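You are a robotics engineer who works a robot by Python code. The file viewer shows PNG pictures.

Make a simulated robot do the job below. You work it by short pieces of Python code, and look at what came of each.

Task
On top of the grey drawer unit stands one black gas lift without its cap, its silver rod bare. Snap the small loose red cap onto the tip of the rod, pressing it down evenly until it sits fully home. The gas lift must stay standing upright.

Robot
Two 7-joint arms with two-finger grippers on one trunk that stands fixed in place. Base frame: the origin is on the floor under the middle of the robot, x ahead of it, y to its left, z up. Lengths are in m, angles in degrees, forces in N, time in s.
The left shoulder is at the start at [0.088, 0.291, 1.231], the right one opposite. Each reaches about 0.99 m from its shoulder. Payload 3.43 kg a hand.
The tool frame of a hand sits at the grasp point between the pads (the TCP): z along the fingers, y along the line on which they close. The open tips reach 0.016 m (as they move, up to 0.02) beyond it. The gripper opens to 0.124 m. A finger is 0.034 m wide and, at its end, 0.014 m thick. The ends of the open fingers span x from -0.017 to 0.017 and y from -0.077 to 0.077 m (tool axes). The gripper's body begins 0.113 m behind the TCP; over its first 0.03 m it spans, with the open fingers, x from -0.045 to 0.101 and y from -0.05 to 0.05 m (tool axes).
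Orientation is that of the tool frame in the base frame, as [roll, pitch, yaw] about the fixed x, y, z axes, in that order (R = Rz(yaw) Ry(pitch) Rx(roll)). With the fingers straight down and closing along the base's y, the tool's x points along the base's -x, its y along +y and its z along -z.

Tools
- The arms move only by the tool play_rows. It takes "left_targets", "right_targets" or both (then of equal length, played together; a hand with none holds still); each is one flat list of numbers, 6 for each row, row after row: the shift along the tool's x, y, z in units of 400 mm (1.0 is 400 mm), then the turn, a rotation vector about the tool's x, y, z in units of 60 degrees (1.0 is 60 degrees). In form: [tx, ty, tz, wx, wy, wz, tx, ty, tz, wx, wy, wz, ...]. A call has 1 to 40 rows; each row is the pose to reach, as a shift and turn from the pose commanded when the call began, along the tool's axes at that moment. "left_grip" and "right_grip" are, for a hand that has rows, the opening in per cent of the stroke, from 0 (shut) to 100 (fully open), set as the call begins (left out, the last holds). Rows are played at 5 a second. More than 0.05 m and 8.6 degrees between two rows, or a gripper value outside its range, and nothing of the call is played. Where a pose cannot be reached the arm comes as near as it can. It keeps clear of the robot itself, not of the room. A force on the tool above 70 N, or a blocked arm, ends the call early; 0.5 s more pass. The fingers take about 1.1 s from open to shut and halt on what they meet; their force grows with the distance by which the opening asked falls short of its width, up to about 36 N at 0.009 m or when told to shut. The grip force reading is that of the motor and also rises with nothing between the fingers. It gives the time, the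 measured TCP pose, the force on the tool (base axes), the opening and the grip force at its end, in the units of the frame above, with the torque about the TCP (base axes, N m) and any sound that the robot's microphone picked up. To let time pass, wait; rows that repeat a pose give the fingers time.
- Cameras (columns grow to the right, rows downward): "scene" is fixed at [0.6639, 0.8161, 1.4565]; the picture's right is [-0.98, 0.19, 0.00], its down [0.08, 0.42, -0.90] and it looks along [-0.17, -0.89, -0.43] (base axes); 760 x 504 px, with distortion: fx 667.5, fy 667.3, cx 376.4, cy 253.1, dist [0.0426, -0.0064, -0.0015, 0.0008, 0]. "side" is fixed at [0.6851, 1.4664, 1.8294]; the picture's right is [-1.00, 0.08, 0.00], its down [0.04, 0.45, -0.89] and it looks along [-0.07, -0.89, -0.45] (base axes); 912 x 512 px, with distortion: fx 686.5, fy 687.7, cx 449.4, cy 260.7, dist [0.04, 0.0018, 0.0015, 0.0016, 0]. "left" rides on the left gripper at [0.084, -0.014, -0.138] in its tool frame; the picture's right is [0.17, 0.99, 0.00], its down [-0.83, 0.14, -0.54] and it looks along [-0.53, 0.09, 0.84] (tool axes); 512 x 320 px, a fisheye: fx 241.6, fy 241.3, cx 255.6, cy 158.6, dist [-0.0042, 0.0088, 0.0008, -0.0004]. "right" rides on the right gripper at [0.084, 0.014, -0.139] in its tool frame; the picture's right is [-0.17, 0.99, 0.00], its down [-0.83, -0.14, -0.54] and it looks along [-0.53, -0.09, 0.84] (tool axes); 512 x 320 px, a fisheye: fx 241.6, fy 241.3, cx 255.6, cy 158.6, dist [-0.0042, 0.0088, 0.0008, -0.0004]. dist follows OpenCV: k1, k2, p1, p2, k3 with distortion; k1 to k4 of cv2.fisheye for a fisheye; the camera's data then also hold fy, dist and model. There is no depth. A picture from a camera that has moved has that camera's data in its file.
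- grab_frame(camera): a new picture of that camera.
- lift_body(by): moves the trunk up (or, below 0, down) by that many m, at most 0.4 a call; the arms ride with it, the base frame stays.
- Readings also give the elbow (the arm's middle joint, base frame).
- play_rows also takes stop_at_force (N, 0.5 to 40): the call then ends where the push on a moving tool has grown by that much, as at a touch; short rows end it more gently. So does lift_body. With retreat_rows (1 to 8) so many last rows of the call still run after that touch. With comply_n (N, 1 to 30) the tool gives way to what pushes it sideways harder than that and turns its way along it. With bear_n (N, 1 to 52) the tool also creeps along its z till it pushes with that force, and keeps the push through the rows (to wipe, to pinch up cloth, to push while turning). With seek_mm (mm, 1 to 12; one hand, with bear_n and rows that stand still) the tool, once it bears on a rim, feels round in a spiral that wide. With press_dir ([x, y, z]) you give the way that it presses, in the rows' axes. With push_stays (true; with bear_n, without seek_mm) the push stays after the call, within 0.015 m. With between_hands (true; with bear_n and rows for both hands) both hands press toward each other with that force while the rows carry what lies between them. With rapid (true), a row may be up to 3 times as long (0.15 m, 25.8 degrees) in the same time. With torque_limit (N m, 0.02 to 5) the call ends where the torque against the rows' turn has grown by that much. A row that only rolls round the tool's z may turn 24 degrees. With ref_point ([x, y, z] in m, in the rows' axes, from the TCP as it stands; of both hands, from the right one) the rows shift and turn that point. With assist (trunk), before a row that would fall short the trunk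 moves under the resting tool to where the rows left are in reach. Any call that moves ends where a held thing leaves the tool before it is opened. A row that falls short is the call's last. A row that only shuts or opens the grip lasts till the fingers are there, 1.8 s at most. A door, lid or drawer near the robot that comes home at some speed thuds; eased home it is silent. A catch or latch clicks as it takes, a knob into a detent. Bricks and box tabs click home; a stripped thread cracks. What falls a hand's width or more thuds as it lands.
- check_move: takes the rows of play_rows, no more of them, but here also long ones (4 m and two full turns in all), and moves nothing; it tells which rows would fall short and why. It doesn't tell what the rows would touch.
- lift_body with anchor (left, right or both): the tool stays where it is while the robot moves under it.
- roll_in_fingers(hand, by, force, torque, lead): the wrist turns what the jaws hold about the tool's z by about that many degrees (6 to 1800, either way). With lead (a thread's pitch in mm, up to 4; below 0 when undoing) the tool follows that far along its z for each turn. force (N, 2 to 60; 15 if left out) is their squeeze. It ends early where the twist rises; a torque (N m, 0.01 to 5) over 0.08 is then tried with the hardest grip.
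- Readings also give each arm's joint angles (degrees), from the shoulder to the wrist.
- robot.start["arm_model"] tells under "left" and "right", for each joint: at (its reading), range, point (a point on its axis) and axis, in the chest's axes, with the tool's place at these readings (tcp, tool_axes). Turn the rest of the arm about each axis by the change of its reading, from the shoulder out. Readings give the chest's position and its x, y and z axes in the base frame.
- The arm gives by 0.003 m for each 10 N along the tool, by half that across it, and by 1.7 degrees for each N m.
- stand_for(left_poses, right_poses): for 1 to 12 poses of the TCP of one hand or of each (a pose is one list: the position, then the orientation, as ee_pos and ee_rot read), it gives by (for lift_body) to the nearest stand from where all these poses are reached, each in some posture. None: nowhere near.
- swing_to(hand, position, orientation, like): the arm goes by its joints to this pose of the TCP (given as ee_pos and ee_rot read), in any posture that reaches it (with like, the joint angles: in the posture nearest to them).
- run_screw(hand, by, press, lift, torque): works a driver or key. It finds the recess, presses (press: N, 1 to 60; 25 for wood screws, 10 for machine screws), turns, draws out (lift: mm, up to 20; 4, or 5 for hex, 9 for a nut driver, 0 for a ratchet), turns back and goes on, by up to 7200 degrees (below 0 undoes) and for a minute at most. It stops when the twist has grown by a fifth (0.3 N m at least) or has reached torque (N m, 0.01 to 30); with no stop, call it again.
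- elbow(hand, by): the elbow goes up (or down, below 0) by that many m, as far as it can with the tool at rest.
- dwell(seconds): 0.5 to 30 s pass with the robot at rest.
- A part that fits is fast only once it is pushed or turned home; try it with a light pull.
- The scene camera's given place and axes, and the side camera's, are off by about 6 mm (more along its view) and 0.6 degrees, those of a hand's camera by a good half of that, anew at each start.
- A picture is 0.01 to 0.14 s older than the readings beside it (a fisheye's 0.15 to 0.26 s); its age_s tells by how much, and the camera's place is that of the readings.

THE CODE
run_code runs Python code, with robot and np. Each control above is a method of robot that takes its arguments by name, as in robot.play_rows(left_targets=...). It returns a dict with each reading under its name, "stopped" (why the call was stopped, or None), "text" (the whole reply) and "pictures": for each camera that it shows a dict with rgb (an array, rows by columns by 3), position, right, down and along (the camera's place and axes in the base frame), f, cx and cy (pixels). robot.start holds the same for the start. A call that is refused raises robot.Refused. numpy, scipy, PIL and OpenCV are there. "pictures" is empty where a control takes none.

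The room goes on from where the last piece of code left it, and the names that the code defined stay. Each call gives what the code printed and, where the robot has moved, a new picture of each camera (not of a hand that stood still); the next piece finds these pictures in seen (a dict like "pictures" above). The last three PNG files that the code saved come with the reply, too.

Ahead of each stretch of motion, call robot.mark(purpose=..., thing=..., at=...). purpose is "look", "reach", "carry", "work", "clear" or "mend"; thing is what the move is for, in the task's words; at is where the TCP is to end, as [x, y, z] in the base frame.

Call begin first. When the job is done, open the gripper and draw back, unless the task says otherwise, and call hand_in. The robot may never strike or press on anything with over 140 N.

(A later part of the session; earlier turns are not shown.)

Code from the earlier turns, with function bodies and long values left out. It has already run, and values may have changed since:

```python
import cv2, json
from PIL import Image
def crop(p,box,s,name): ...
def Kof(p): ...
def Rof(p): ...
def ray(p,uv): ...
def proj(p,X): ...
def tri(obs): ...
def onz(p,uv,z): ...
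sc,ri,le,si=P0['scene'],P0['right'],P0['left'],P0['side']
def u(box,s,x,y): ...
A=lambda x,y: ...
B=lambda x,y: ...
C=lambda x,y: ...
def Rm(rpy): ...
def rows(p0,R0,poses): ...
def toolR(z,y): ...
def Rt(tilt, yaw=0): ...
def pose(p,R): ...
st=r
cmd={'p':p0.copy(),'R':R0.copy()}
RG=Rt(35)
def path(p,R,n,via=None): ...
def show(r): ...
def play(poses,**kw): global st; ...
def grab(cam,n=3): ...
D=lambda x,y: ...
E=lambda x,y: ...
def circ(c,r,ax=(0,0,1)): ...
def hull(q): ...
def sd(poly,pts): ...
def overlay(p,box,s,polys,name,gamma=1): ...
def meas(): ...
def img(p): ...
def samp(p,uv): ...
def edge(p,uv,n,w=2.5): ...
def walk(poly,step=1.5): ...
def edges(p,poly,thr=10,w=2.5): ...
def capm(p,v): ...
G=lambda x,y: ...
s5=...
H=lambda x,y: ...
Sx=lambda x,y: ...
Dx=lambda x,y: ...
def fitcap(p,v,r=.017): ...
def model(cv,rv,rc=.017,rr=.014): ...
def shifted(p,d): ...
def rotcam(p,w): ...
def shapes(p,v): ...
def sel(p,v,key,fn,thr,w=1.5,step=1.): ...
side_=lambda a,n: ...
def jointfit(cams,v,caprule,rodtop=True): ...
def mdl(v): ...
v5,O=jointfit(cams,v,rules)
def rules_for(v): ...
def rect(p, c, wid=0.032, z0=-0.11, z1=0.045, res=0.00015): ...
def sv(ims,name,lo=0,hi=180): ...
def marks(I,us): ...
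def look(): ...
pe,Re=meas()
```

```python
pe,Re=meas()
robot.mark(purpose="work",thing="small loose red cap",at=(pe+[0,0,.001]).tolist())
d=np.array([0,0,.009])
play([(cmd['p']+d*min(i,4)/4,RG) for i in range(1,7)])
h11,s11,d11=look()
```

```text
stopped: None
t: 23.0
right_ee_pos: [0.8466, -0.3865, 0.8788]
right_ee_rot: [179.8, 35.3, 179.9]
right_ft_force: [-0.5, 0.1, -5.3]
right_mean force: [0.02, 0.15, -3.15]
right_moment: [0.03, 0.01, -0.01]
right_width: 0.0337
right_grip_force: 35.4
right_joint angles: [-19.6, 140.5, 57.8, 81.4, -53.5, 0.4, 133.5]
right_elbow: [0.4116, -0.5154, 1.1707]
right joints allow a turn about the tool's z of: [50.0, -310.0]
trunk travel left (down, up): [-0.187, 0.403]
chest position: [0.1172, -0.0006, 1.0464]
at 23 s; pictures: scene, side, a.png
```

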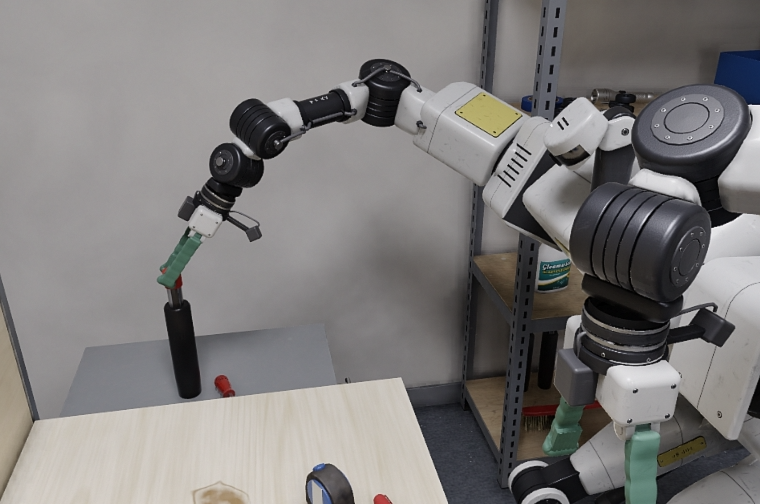

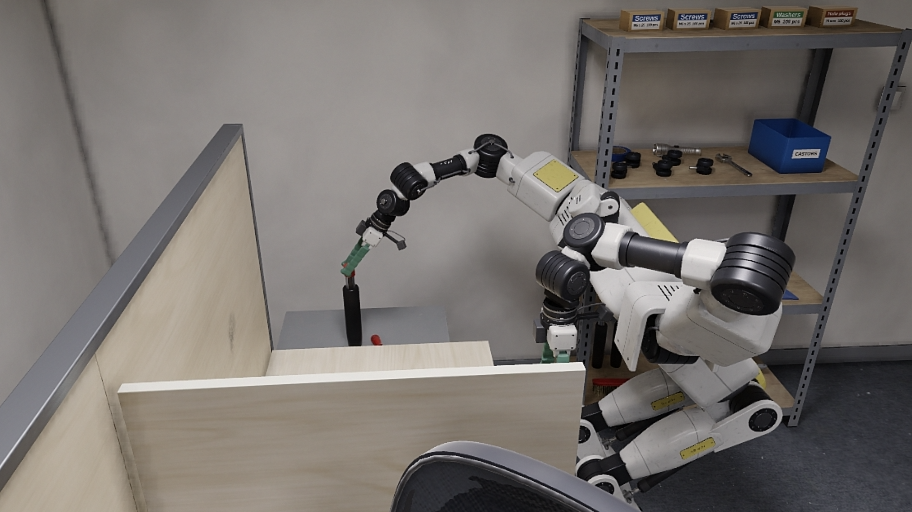

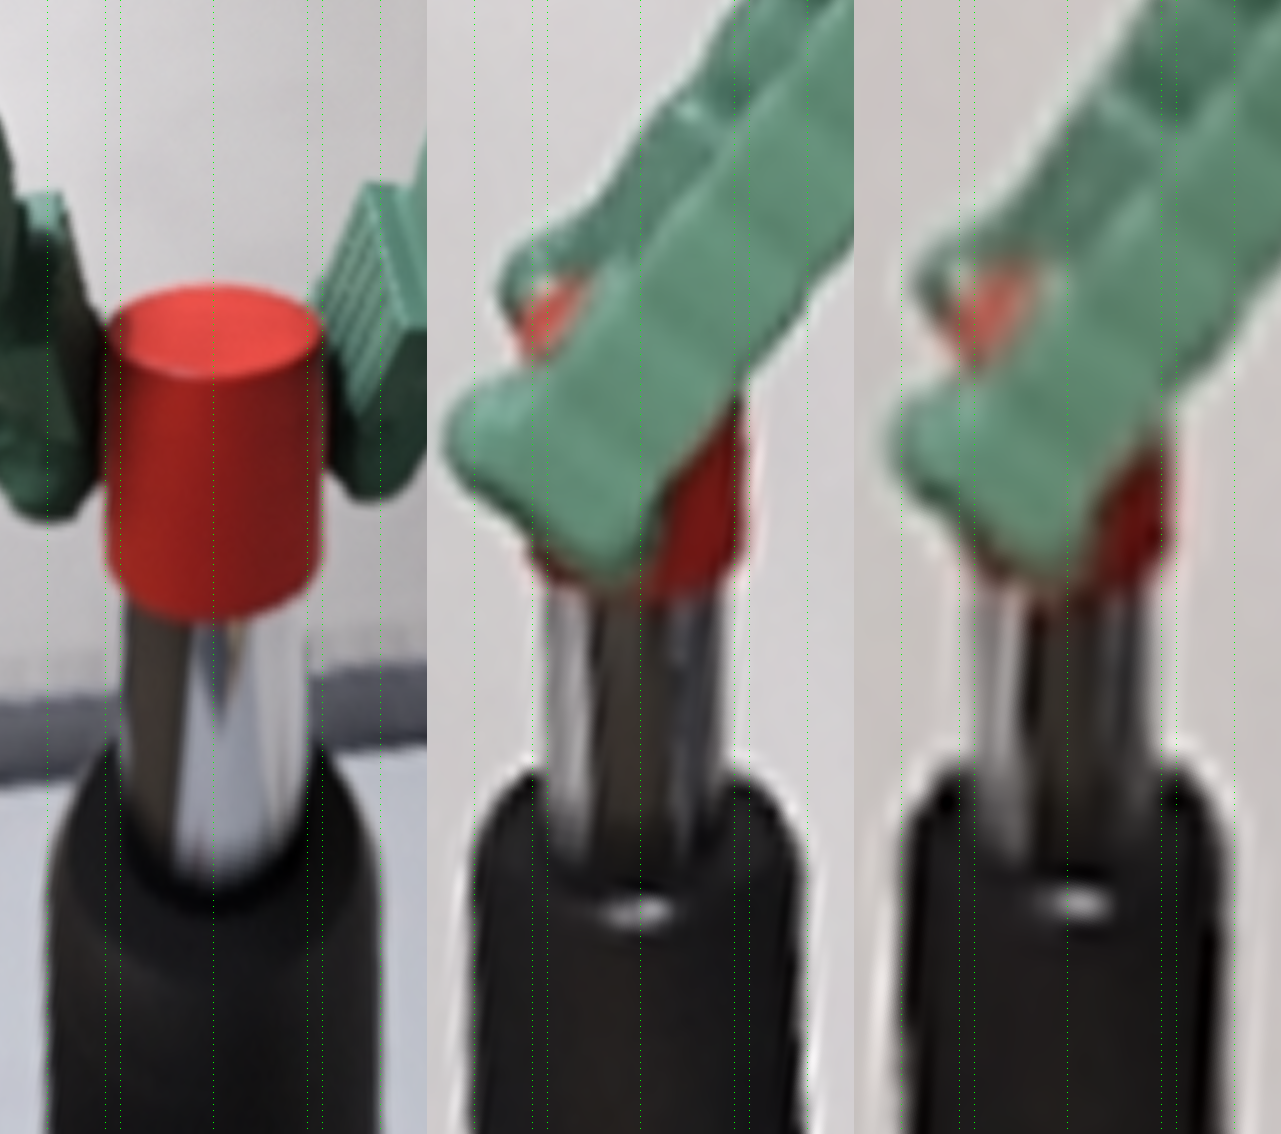

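```python
pe,Re=meas();a=cmd['p']+[0,0,-.002];d=np.array([-.10,0,.11])
ps=[(a,RG)]*4+[(a+d*(lambda t:t*t*(3-2*t))(i/8),RG) for i in range(1,9)]
c=robot.check_move(right_targets=rows(cmd['p'],cmd['R'],ps));print(c['text'])
if 'every row' in c['text']:
    robot.mark(purpose="clear",thing="red cap on the gas lift",at=(pe+d).tolist())
    play(ps,right_grip=75)
    s12=grab('scene',5);h12=grab('right',3)
    Image.fromarray(np.hstack([cv2.resize(p['rgb'][255:410,145:245],None,fx=6,fy=6,interpolation=cv2.INTER_CUBIC) for p in(sc,s12)])).save('a.png')
    ims=[]
    for p in(s5,s11,s12):
        I,us,zs,e=rect(rotcam(p,v5[14:17]),v5[5:8],z1=.06);ims.append(marks(I,us))
    sv(ims,'b.png')
```

```text
every row is in reach
stopped: None
t: 25.9
right_ee_pos: [0.7453, -0.3881, 0.9878]
right_ee_rot: [180.0, 35.4, -180.0]
right_ft_force: [-0.1, -0.4, 0.4]
right_moment: [-0.02, 0.02, 0.02]
right_width: 0.0925
right_grip_force: 0.0
right_joint angles: [-2.5, 132.7, 59.9, 99.1, -67.1, 3.9, 140.6]
right_elbow: [0.339, -0.5547, 1.2255]
right joints allow a turn about the tool's z of: [30.0, -320.0]
trunk travel left (down, up): [-0.187, 0.403]
chest position: [0.1169, -0.0005, 1.0465]
at 26 s; pictures: scene, right, side, a.png, b.png
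```

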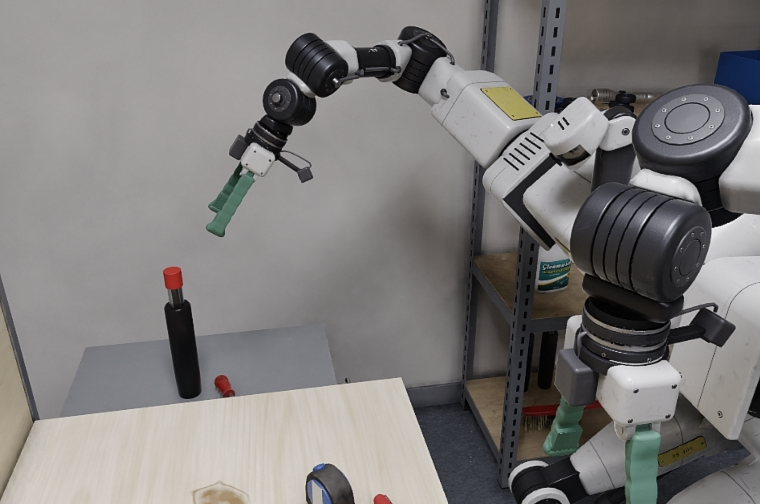

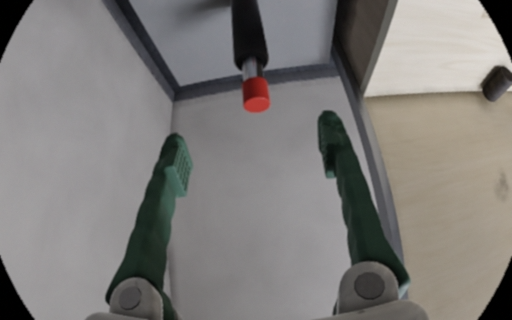

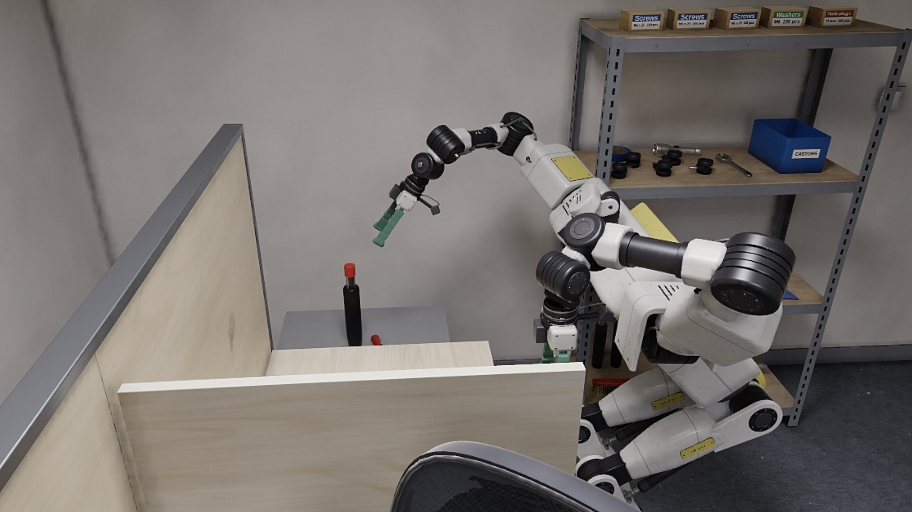

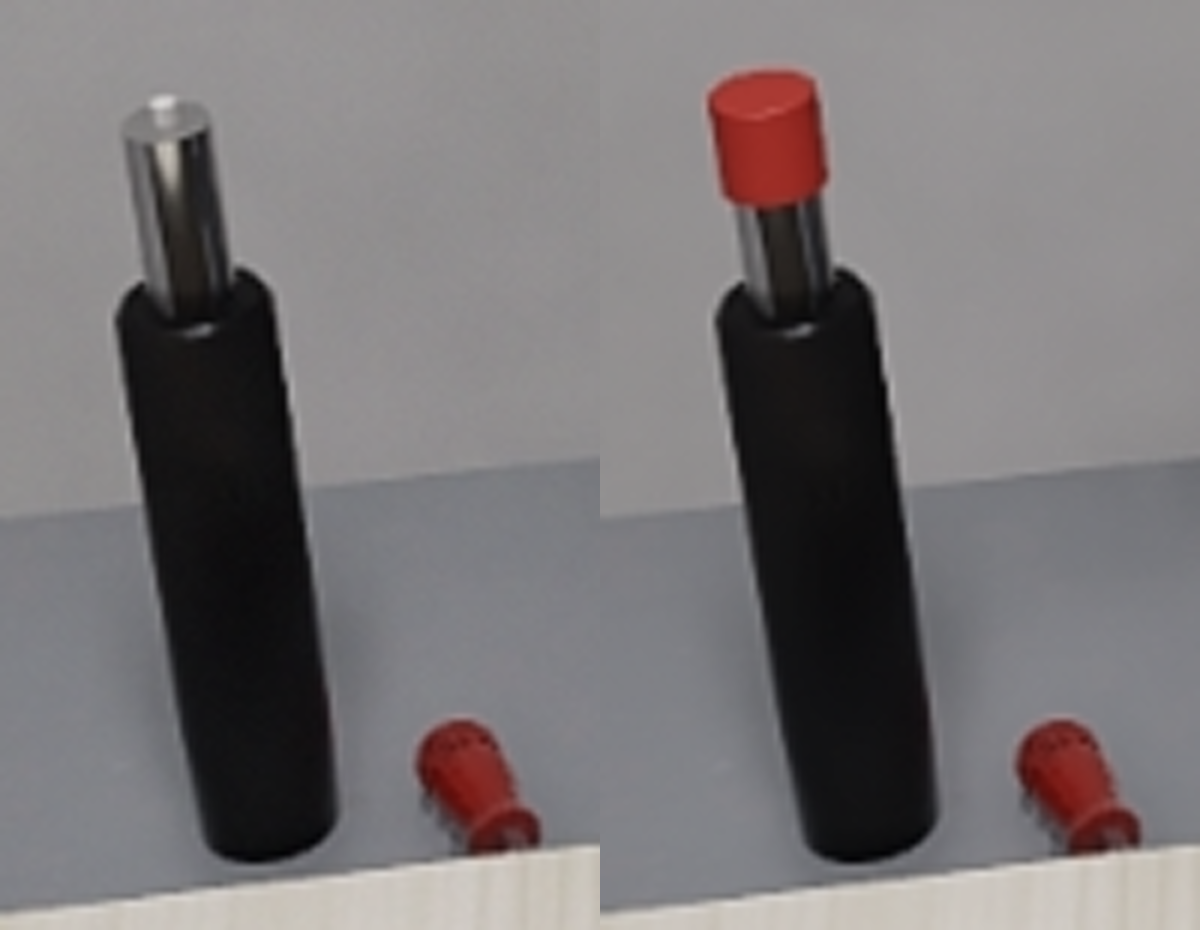

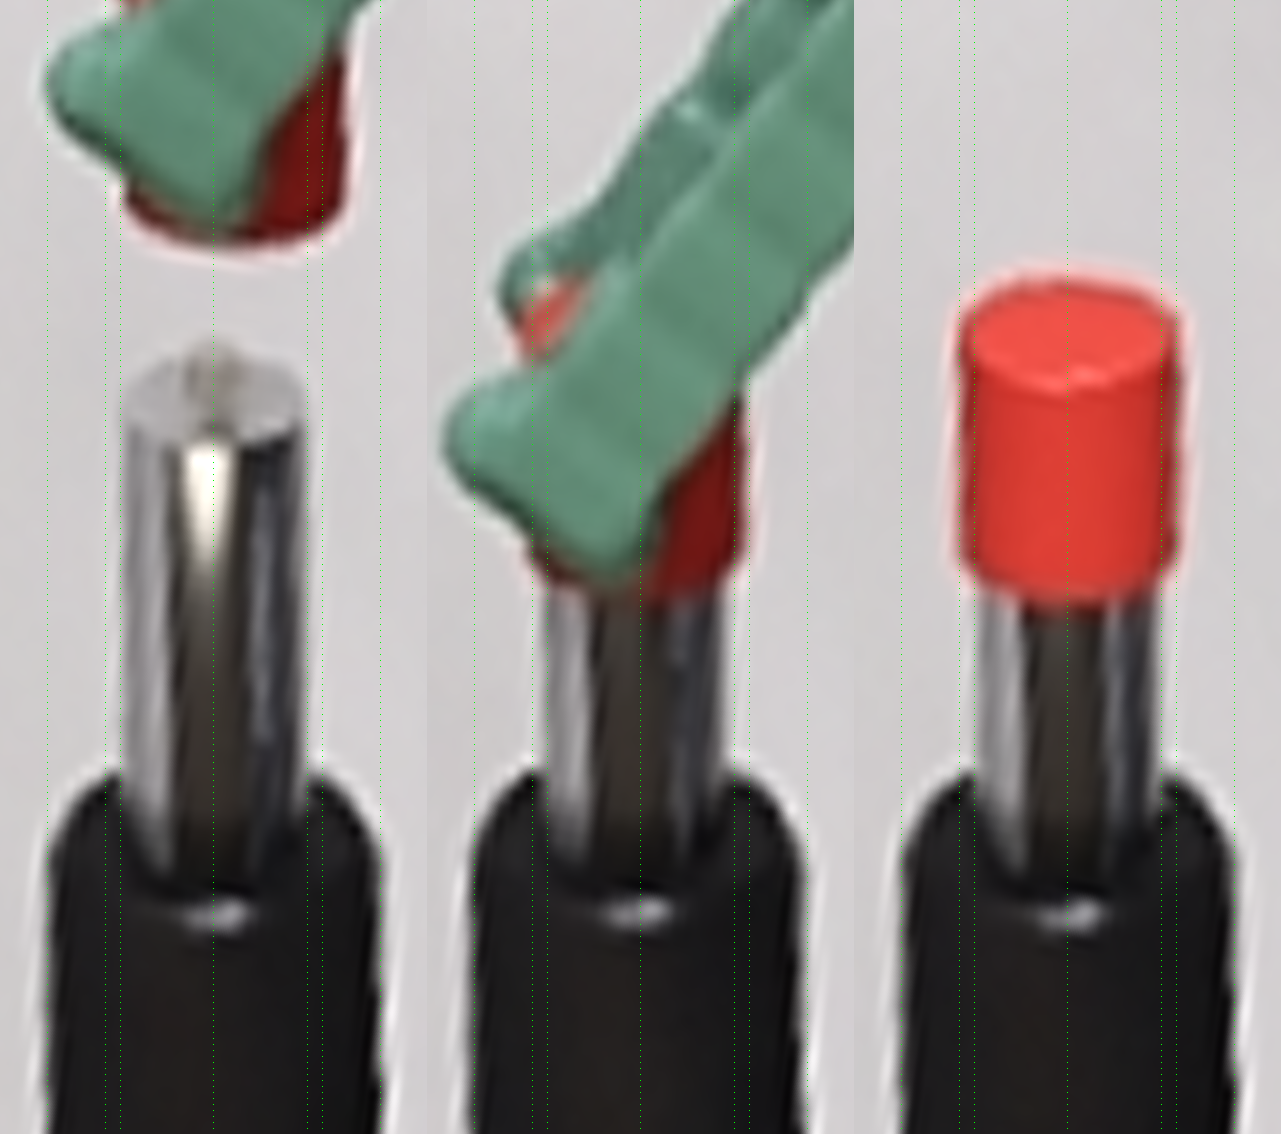

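Request:
hand_in()

```text
Handed in.
```

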